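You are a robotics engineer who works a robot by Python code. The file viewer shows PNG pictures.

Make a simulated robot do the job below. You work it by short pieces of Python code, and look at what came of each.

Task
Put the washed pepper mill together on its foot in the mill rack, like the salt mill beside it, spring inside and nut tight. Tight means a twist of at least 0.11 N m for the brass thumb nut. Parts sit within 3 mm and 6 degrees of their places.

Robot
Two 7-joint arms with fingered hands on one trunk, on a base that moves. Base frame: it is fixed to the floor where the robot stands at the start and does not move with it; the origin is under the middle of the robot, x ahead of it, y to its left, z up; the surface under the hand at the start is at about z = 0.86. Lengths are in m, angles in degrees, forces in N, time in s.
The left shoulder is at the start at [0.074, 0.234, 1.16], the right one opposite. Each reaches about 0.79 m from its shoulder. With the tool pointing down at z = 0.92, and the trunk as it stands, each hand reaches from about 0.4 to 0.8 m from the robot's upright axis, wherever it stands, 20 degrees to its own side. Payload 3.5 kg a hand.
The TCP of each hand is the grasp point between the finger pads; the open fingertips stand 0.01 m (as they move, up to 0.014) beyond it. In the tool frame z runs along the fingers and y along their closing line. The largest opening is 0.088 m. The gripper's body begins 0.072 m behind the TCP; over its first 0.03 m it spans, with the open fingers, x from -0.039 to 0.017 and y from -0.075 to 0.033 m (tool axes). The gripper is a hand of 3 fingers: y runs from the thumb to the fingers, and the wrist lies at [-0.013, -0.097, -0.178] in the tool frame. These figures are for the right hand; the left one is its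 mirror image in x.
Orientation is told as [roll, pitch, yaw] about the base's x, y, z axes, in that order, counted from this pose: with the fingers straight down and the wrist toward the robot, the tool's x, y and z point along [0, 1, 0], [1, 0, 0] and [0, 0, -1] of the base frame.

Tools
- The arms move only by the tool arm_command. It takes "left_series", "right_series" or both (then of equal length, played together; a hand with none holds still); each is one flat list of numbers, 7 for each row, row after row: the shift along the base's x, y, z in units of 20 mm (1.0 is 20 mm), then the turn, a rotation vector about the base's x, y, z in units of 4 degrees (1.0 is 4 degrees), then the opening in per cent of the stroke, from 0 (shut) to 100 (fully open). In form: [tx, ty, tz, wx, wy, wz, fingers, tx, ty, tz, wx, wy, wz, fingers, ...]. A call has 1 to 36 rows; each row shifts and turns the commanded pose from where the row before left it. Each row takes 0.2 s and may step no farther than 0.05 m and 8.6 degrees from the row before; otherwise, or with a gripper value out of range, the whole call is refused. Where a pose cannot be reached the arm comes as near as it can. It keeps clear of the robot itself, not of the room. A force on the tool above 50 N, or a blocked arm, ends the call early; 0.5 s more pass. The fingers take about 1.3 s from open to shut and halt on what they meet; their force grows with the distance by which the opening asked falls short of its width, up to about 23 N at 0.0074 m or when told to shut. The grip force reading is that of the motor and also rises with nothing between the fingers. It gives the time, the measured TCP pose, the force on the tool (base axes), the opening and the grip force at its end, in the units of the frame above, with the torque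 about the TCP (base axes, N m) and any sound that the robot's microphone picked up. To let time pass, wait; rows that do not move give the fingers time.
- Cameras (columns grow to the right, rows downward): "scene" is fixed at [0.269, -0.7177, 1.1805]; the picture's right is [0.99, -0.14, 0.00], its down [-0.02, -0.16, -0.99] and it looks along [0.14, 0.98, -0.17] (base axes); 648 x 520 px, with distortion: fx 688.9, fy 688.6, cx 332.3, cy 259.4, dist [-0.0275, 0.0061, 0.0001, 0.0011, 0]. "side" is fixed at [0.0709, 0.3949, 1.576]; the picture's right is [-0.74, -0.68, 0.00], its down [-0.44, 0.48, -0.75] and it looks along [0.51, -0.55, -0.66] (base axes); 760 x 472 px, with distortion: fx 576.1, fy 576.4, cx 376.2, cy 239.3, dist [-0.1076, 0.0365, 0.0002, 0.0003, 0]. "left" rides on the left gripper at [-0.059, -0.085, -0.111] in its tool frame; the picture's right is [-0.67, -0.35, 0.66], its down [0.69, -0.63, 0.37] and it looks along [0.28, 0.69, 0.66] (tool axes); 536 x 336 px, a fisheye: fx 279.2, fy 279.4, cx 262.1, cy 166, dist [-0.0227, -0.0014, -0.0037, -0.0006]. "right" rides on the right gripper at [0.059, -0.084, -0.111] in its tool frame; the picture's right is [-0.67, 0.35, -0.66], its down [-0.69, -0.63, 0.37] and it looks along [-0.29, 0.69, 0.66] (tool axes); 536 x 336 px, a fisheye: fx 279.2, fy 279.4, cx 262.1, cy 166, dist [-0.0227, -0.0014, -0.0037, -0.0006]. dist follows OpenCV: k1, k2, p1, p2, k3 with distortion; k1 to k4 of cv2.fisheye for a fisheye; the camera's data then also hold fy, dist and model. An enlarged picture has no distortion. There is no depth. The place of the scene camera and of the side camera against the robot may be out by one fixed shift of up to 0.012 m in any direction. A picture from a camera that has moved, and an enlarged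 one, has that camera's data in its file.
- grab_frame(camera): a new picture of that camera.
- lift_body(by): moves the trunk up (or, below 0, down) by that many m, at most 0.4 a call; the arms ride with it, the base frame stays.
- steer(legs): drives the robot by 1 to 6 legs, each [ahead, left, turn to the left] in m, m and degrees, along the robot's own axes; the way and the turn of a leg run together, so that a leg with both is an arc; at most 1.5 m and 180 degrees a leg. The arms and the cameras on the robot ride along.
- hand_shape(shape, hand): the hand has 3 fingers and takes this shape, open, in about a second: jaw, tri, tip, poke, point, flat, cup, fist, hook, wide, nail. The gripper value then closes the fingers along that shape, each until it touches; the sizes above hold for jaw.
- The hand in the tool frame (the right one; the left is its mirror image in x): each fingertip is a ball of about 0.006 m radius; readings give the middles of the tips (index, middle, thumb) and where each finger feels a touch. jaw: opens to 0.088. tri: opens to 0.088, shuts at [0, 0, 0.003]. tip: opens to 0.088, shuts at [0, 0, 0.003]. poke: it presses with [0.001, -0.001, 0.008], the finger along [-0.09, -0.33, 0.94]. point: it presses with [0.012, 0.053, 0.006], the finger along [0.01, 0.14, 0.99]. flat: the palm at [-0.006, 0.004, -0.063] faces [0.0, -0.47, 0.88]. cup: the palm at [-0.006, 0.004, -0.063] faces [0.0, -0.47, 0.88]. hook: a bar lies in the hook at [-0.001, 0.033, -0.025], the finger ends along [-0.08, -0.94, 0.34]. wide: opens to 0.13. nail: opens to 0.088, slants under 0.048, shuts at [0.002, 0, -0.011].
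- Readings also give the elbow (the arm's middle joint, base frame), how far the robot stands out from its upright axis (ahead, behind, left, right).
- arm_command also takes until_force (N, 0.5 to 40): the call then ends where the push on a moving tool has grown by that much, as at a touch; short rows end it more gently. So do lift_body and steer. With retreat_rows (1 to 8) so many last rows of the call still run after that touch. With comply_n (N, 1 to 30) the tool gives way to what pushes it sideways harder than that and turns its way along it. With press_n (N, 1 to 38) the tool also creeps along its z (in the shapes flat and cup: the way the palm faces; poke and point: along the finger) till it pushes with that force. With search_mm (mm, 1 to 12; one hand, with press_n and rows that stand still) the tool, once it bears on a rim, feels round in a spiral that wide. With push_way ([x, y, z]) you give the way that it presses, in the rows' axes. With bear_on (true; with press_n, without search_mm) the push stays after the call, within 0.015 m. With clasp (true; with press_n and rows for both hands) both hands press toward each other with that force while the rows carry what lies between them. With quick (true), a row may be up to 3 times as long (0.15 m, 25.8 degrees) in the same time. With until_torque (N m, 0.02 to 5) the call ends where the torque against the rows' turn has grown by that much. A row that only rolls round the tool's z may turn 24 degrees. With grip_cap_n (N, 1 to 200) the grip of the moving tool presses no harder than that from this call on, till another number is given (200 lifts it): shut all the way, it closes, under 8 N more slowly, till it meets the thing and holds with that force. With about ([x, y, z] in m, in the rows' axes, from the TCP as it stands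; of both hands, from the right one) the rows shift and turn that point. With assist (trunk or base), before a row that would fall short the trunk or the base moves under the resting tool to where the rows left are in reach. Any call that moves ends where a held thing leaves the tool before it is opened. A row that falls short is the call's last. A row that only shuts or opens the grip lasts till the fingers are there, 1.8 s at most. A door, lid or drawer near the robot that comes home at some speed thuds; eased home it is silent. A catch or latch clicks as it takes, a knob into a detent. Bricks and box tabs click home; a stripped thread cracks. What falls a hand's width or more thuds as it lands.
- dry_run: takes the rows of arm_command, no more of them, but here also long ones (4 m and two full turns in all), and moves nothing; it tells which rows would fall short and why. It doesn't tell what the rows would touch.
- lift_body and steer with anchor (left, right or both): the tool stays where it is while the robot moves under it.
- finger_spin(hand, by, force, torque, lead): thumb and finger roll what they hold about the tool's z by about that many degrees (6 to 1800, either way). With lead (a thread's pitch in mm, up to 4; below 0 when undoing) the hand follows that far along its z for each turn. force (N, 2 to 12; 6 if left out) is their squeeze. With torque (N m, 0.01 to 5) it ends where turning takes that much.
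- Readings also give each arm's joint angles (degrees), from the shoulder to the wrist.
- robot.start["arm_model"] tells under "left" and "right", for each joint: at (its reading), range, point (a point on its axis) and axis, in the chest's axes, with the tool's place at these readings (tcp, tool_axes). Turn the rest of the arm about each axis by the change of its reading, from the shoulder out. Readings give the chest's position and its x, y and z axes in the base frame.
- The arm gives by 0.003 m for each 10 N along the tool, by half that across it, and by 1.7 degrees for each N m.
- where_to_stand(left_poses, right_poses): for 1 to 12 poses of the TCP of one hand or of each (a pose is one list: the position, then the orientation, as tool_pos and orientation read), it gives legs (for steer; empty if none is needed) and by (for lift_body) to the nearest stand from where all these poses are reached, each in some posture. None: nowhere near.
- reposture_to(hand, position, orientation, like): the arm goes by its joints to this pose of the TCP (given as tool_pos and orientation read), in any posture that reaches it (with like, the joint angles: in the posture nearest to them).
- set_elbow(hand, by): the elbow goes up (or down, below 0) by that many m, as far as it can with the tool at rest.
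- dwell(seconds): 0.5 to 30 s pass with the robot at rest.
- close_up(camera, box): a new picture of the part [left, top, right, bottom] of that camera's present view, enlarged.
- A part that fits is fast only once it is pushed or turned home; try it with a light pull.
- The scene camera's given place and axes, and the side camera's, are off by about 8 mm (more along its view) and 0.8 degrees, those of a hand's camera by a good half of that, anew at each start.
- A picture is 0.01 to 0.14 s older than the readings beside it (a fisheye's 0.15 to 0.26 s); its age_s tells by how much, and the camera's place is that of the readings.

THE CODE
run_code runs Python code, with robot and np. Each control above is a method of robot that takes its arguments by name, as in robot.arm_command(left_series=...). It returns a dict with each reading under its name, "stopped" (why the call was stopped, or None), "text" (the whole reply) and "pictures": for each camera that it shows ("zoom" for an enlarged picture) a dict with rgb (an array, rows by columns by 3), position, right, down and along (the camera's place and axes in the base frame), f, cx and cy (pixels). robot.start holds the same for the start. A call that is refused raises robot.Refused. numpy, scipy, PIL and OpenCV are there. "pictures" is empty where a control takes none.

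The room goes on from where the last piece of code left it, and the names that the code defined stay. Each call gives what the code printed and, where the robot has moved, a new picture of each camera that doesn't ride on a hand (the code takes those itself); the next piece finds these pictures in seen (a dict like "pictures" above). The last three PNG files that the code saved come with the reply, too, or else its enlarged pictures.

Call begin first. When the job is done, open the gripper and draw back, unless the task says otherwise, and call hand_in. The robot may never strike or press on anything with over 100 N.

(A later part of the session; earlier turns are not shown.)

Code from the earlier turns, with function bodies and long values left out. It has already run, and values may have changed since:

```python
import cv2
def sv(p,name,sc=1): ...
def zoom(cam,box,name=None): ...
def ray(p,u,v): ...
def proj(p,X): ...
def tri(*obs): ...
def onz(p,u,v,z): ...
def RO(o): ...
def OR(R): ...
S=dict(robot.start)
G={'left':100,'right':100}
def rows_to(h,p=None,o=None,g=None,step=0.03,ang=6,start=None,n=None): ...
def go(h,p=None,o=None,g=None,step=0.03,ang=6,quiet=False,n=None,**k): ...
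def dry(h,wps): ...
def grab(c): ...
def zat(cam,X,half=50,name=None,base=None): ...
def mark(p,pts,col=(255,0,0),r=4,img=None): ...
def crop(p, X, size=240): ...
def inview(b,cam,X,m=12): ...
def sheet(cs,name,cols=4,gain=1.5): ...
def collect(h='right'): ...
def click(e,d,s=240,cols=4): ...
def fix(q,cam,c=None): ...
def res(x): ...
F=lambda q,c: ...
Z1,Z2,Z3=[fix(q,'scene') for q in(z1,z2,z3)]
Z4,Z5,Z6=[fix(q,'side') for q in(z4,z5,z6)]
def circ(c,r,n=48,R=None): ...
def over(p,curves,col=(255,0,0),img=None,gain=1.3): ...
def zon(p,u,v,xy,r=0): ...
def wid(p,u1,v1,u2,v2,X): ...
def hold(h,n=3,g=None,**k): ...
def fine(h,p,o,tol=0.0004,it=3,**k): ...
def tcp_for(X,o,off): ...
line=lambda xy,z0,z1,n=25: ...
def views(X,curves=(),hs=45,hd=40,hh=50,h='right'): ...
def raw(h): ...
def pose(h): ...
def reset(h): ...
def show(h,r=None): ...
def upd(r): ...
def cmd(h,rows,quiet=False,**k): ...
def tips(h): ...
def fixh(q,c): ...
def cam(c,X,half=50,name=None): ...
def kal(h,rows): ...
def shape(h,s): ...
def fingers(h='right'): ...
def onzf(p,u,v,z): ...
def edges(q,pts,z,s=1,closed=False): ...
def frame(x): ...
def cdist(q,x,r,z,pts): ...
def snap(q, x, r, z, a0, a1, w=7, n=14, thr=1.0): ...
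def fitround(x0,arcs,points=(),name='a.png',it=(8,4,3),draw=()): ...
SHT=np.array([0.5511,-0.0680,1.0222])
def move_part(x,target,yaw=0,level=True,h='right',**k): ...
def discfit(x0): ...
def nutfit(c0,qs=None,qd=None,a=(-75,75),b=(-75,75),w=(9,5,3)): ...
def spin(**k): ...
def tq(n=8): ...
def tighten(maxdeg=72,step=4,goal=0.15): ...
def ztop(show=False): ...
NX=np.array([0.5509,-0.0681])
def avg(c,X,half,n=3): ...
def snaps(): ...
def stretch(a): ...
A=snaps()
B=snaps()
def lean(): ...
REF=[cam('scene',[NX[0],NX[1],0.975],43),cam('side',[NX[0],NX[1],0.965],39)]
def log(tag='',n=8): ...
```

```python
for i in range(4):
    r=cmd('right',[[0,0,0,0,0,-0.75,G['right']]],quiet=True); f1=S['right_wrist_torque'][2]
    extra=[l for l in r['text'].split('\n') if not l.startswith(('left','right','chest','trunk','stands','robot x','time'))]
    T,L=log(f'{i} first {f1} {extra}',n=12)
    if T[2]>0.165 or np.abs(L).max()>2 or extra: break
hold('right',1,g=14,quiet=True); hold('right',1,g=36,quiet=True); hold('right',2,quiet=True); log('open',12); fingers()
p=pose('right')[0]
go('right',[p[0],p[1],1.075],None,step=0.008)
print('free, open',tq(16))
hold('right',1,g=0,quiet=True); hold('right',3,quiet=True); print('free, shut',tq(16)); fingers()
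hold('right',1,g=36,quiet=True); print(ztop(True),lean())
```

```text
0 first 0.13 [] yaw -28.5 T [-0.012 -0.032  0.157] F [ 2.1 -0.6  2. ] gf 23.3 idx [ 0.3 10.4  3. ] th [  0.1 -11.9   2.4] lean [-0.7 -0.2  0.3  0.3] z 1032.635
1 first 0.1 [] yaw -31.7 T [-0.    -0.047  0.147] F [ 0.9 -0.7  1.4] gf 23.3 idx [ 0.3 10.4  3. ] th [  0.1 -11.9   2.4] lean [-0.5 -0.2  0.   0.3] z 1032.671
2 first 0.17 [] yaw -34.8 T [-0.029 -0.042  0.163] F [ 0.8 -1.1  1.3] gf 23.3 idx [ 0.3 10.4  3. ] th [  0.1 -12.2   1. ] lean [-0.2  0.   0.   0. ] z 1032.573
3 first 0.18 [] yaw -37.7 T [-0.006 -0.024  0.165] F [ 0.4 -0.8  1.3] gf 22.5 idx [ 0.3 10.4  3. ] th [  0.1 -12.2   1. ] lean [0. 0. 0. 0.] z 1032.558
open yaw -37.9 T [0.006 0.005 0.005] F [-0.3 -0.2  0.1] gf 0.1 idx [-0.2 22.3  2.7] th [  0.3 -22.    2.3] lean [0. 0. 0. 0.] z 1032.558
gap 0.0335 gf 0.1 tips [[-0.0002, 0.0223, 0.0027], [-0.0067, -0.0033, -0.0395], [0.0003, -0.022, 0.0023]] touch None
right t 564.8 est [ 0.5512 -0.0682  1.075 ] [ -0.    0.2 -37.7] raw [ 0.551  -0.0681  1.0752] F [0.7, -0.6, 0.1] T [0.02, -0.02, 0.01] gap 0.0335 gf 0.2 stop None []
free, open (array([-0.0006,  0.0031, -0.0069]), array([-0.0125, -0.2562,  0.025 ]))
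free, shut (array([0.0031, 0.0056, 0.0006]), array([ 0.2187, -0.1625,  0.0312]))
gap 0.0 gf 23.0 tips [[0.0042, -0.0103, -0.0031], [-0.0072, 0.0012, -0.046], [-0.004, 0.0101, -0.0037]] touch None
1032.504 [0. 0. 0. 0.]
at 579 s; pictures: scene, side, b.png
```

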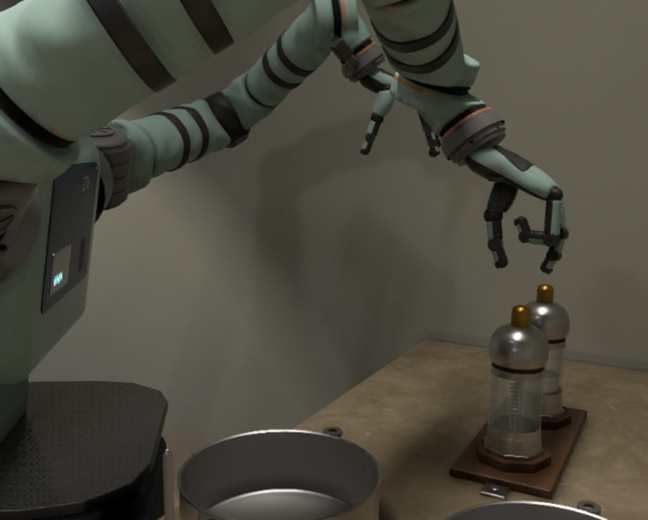

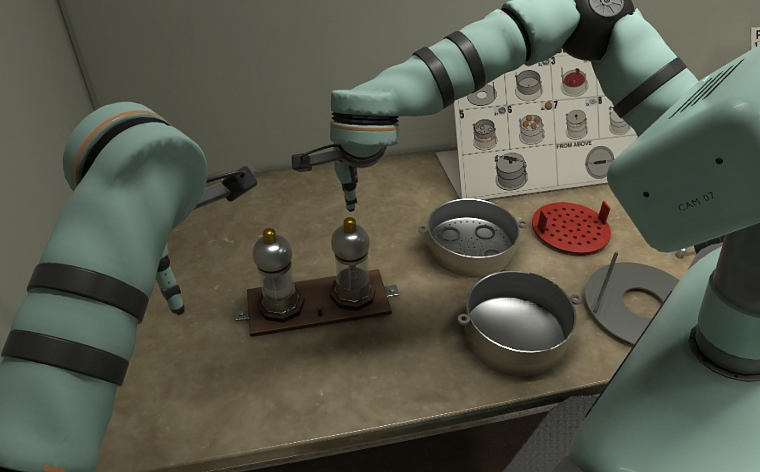

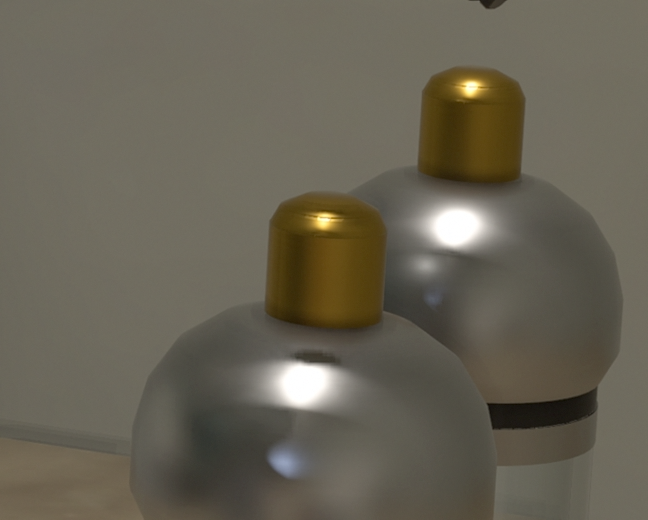

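```python
go('right',[0.54,-0.12,1.14],[0,0,-15],g=60)
go('right',[0.5332,-0.2176,1.19],[0,0,0],g=100)
shape('right','jaw'); upd(robot.dwell(seconds=3))
SM=np.array([0.6212,0.0284])
lv=[(0.026,0.9007),(0.026,0.9687),(0.026,0.9735),(0.0094,1.012)]
cv=[circ([NX[0],NX[1],z],r,24) for r,z in lv]
qs=cam('scene',[NX[0]+.01,NX[1],0.955],105); qd=cam('side',[0.586,-0.02,0.95],68)
sv(over(qs,cv),'a.png',1.5); sv(over(qd,cv+[circ([SM[0],SM[1],z],r,24) for r,z in lv]),'b.png',1.5)
xn=nutfit([SHT[0],SHT[1],1.0118],w=(8,4,3))
s0=robot.start['pictures']['side']['rgb']; s1=grab('side')['rgb']
sv(np.hstack([s1,np.clip(128+2*(s1.astype(int)-s0),0,255).astype(np.uint8)]),'c.png')
sv(over(qs,cv),'a.png',1.5)
```

```text
right t 580.7 est [ 0.54   -0.1203  1.14  ] [ -0.   -0.1 -15.1] raw [ 0.5399 -0.1209  1.14  ] F [-0.6, -0.2, 0.1] T [-0.02, 0.0, 0.04] gap 0.0526 gf 0.1 stop None []
right t 582.6 est [ 0.5336 -0.2178  1.1903] [ 0.   0.2 -0.2] raw [ 0.534  -0.218   1.1907] F [-0.1, 0.5, 0.2] T [0.0, 0.01, 0.0] gap 0.0803 gf 0.0 stop None []
nut bottom [ 0.5512 -0.068   1.0118] rms 0.27 20 20
at 587 s; pictures: scene, side, b.png, c.png, a.png
```

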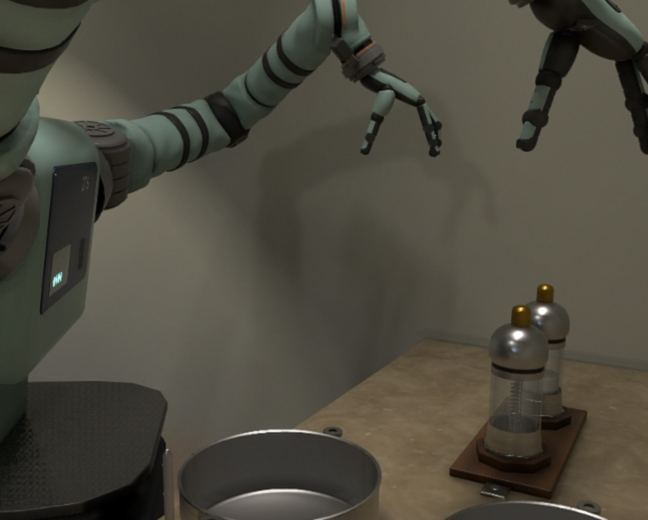

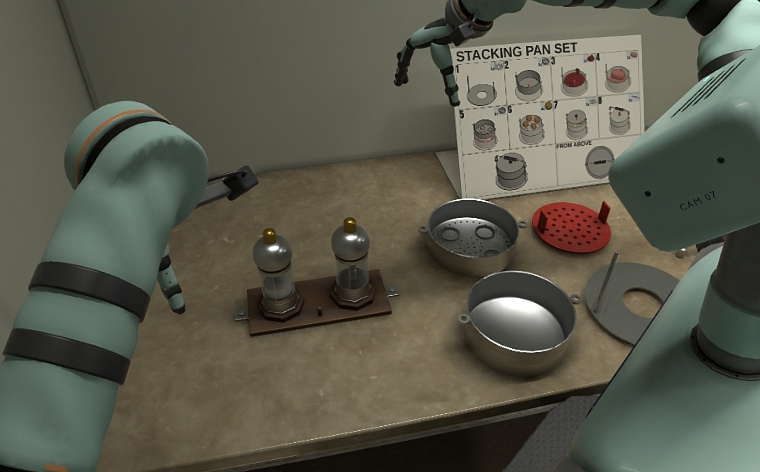

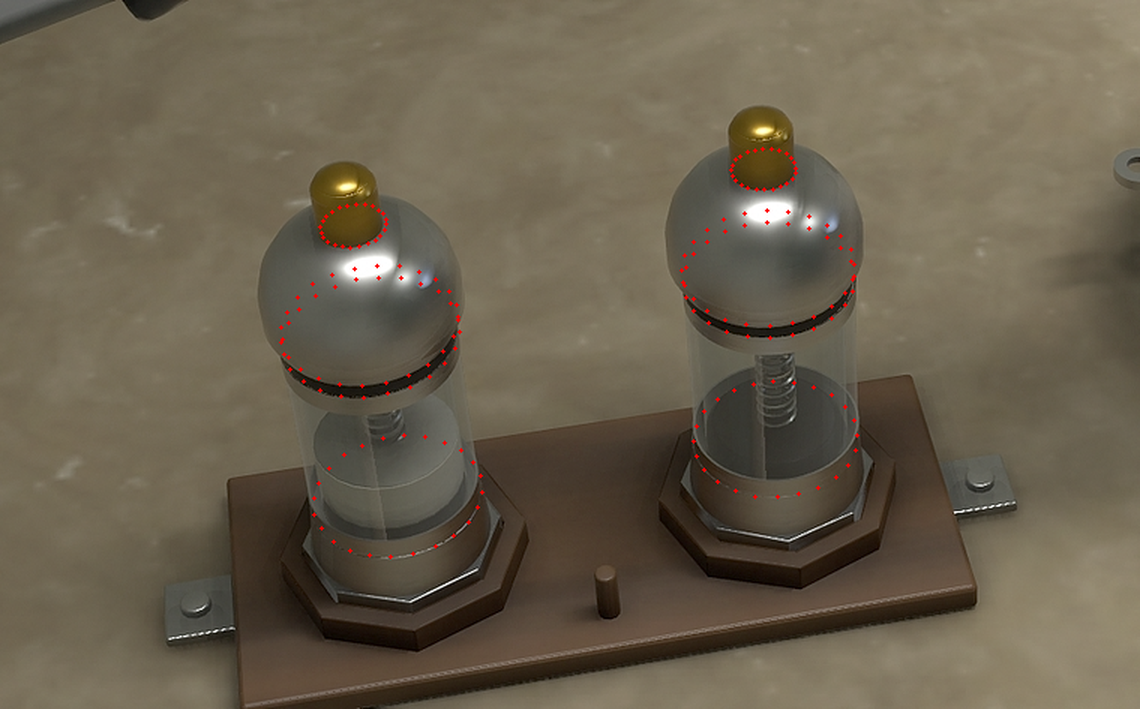

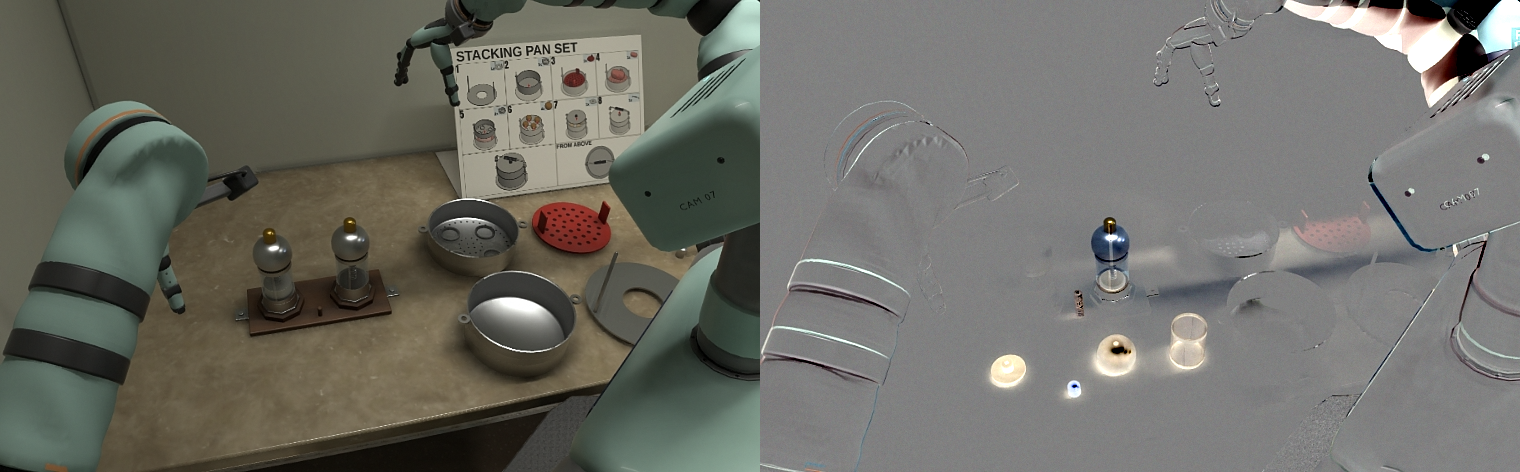

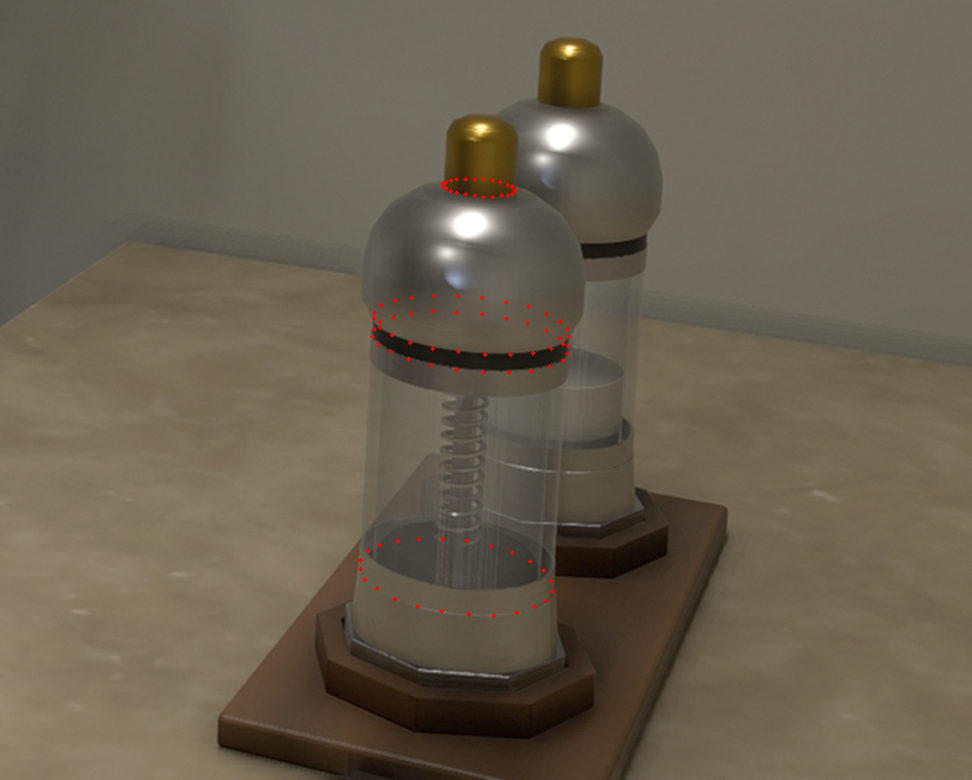

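```python
qn=fix(zoom('scene',[460,370,580,490]),'scene')
def top(q,z=0.8835,half=0.042,n=600):
    xs=np.linspace(half,-half,n); Xg,Yg=np.meshgrid(xs+NX[0],xs+NX[1],indexing='ij')
    uv=proj(q,np.stack([Xg.ravel(),Yg.ravel(),np.full(Xg.size,z)],1)).astype(np.float32)
    return cv2.remap(over(q,[],gain=1.7),uv[:,0].reshape(n,n),uv[:,1].reshape(n,n),cv2.INTER_CUBIC)
qm=fix(zoom('side',[300,215,400,325]),'side')
sv(np.hstack([over(Z2,[])[250:460,110:480],over(qn,[])[250:460,110:480]]),'a.png',2)
sv(np.hstack([top(Z5),top(qm)]),'b.png')
```

```text
at 587 s; pictures: a.png, b.png
```

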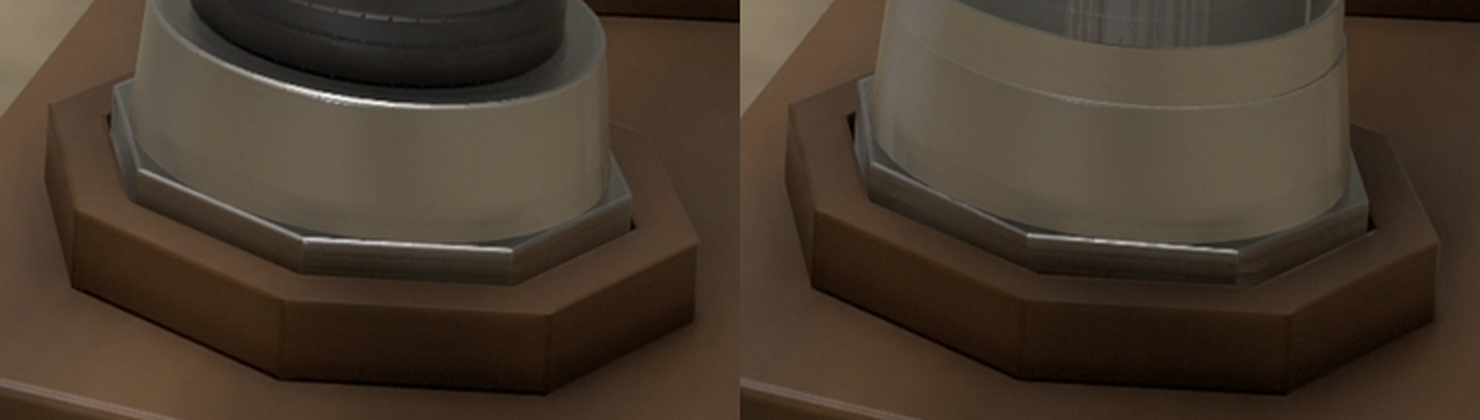

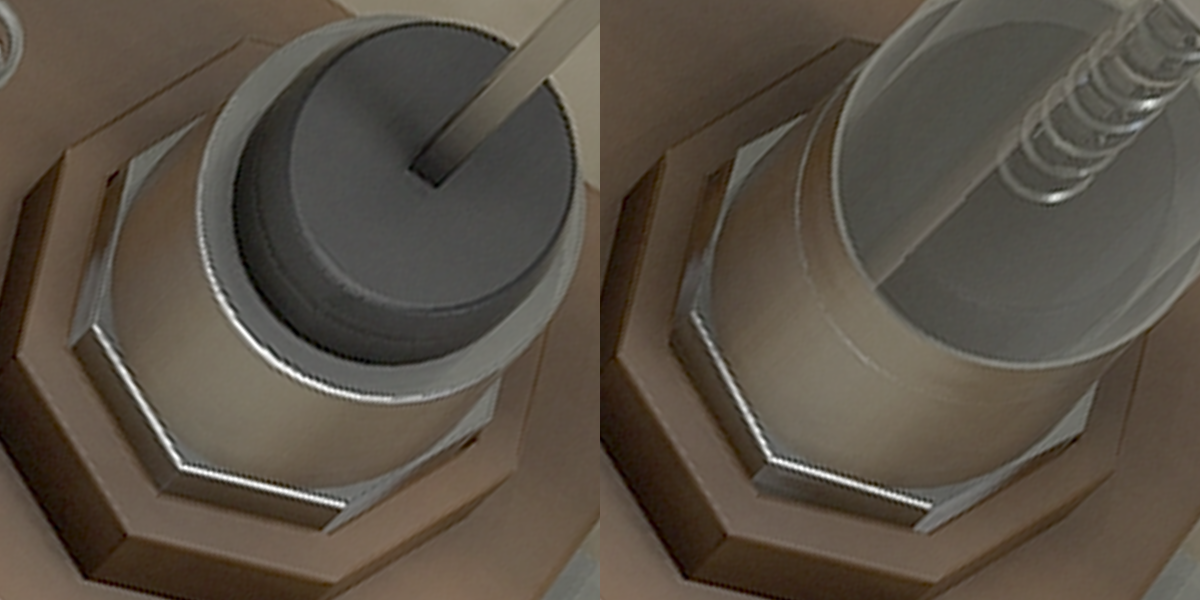

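Request:
hand_in()

```text
Handed in.
```

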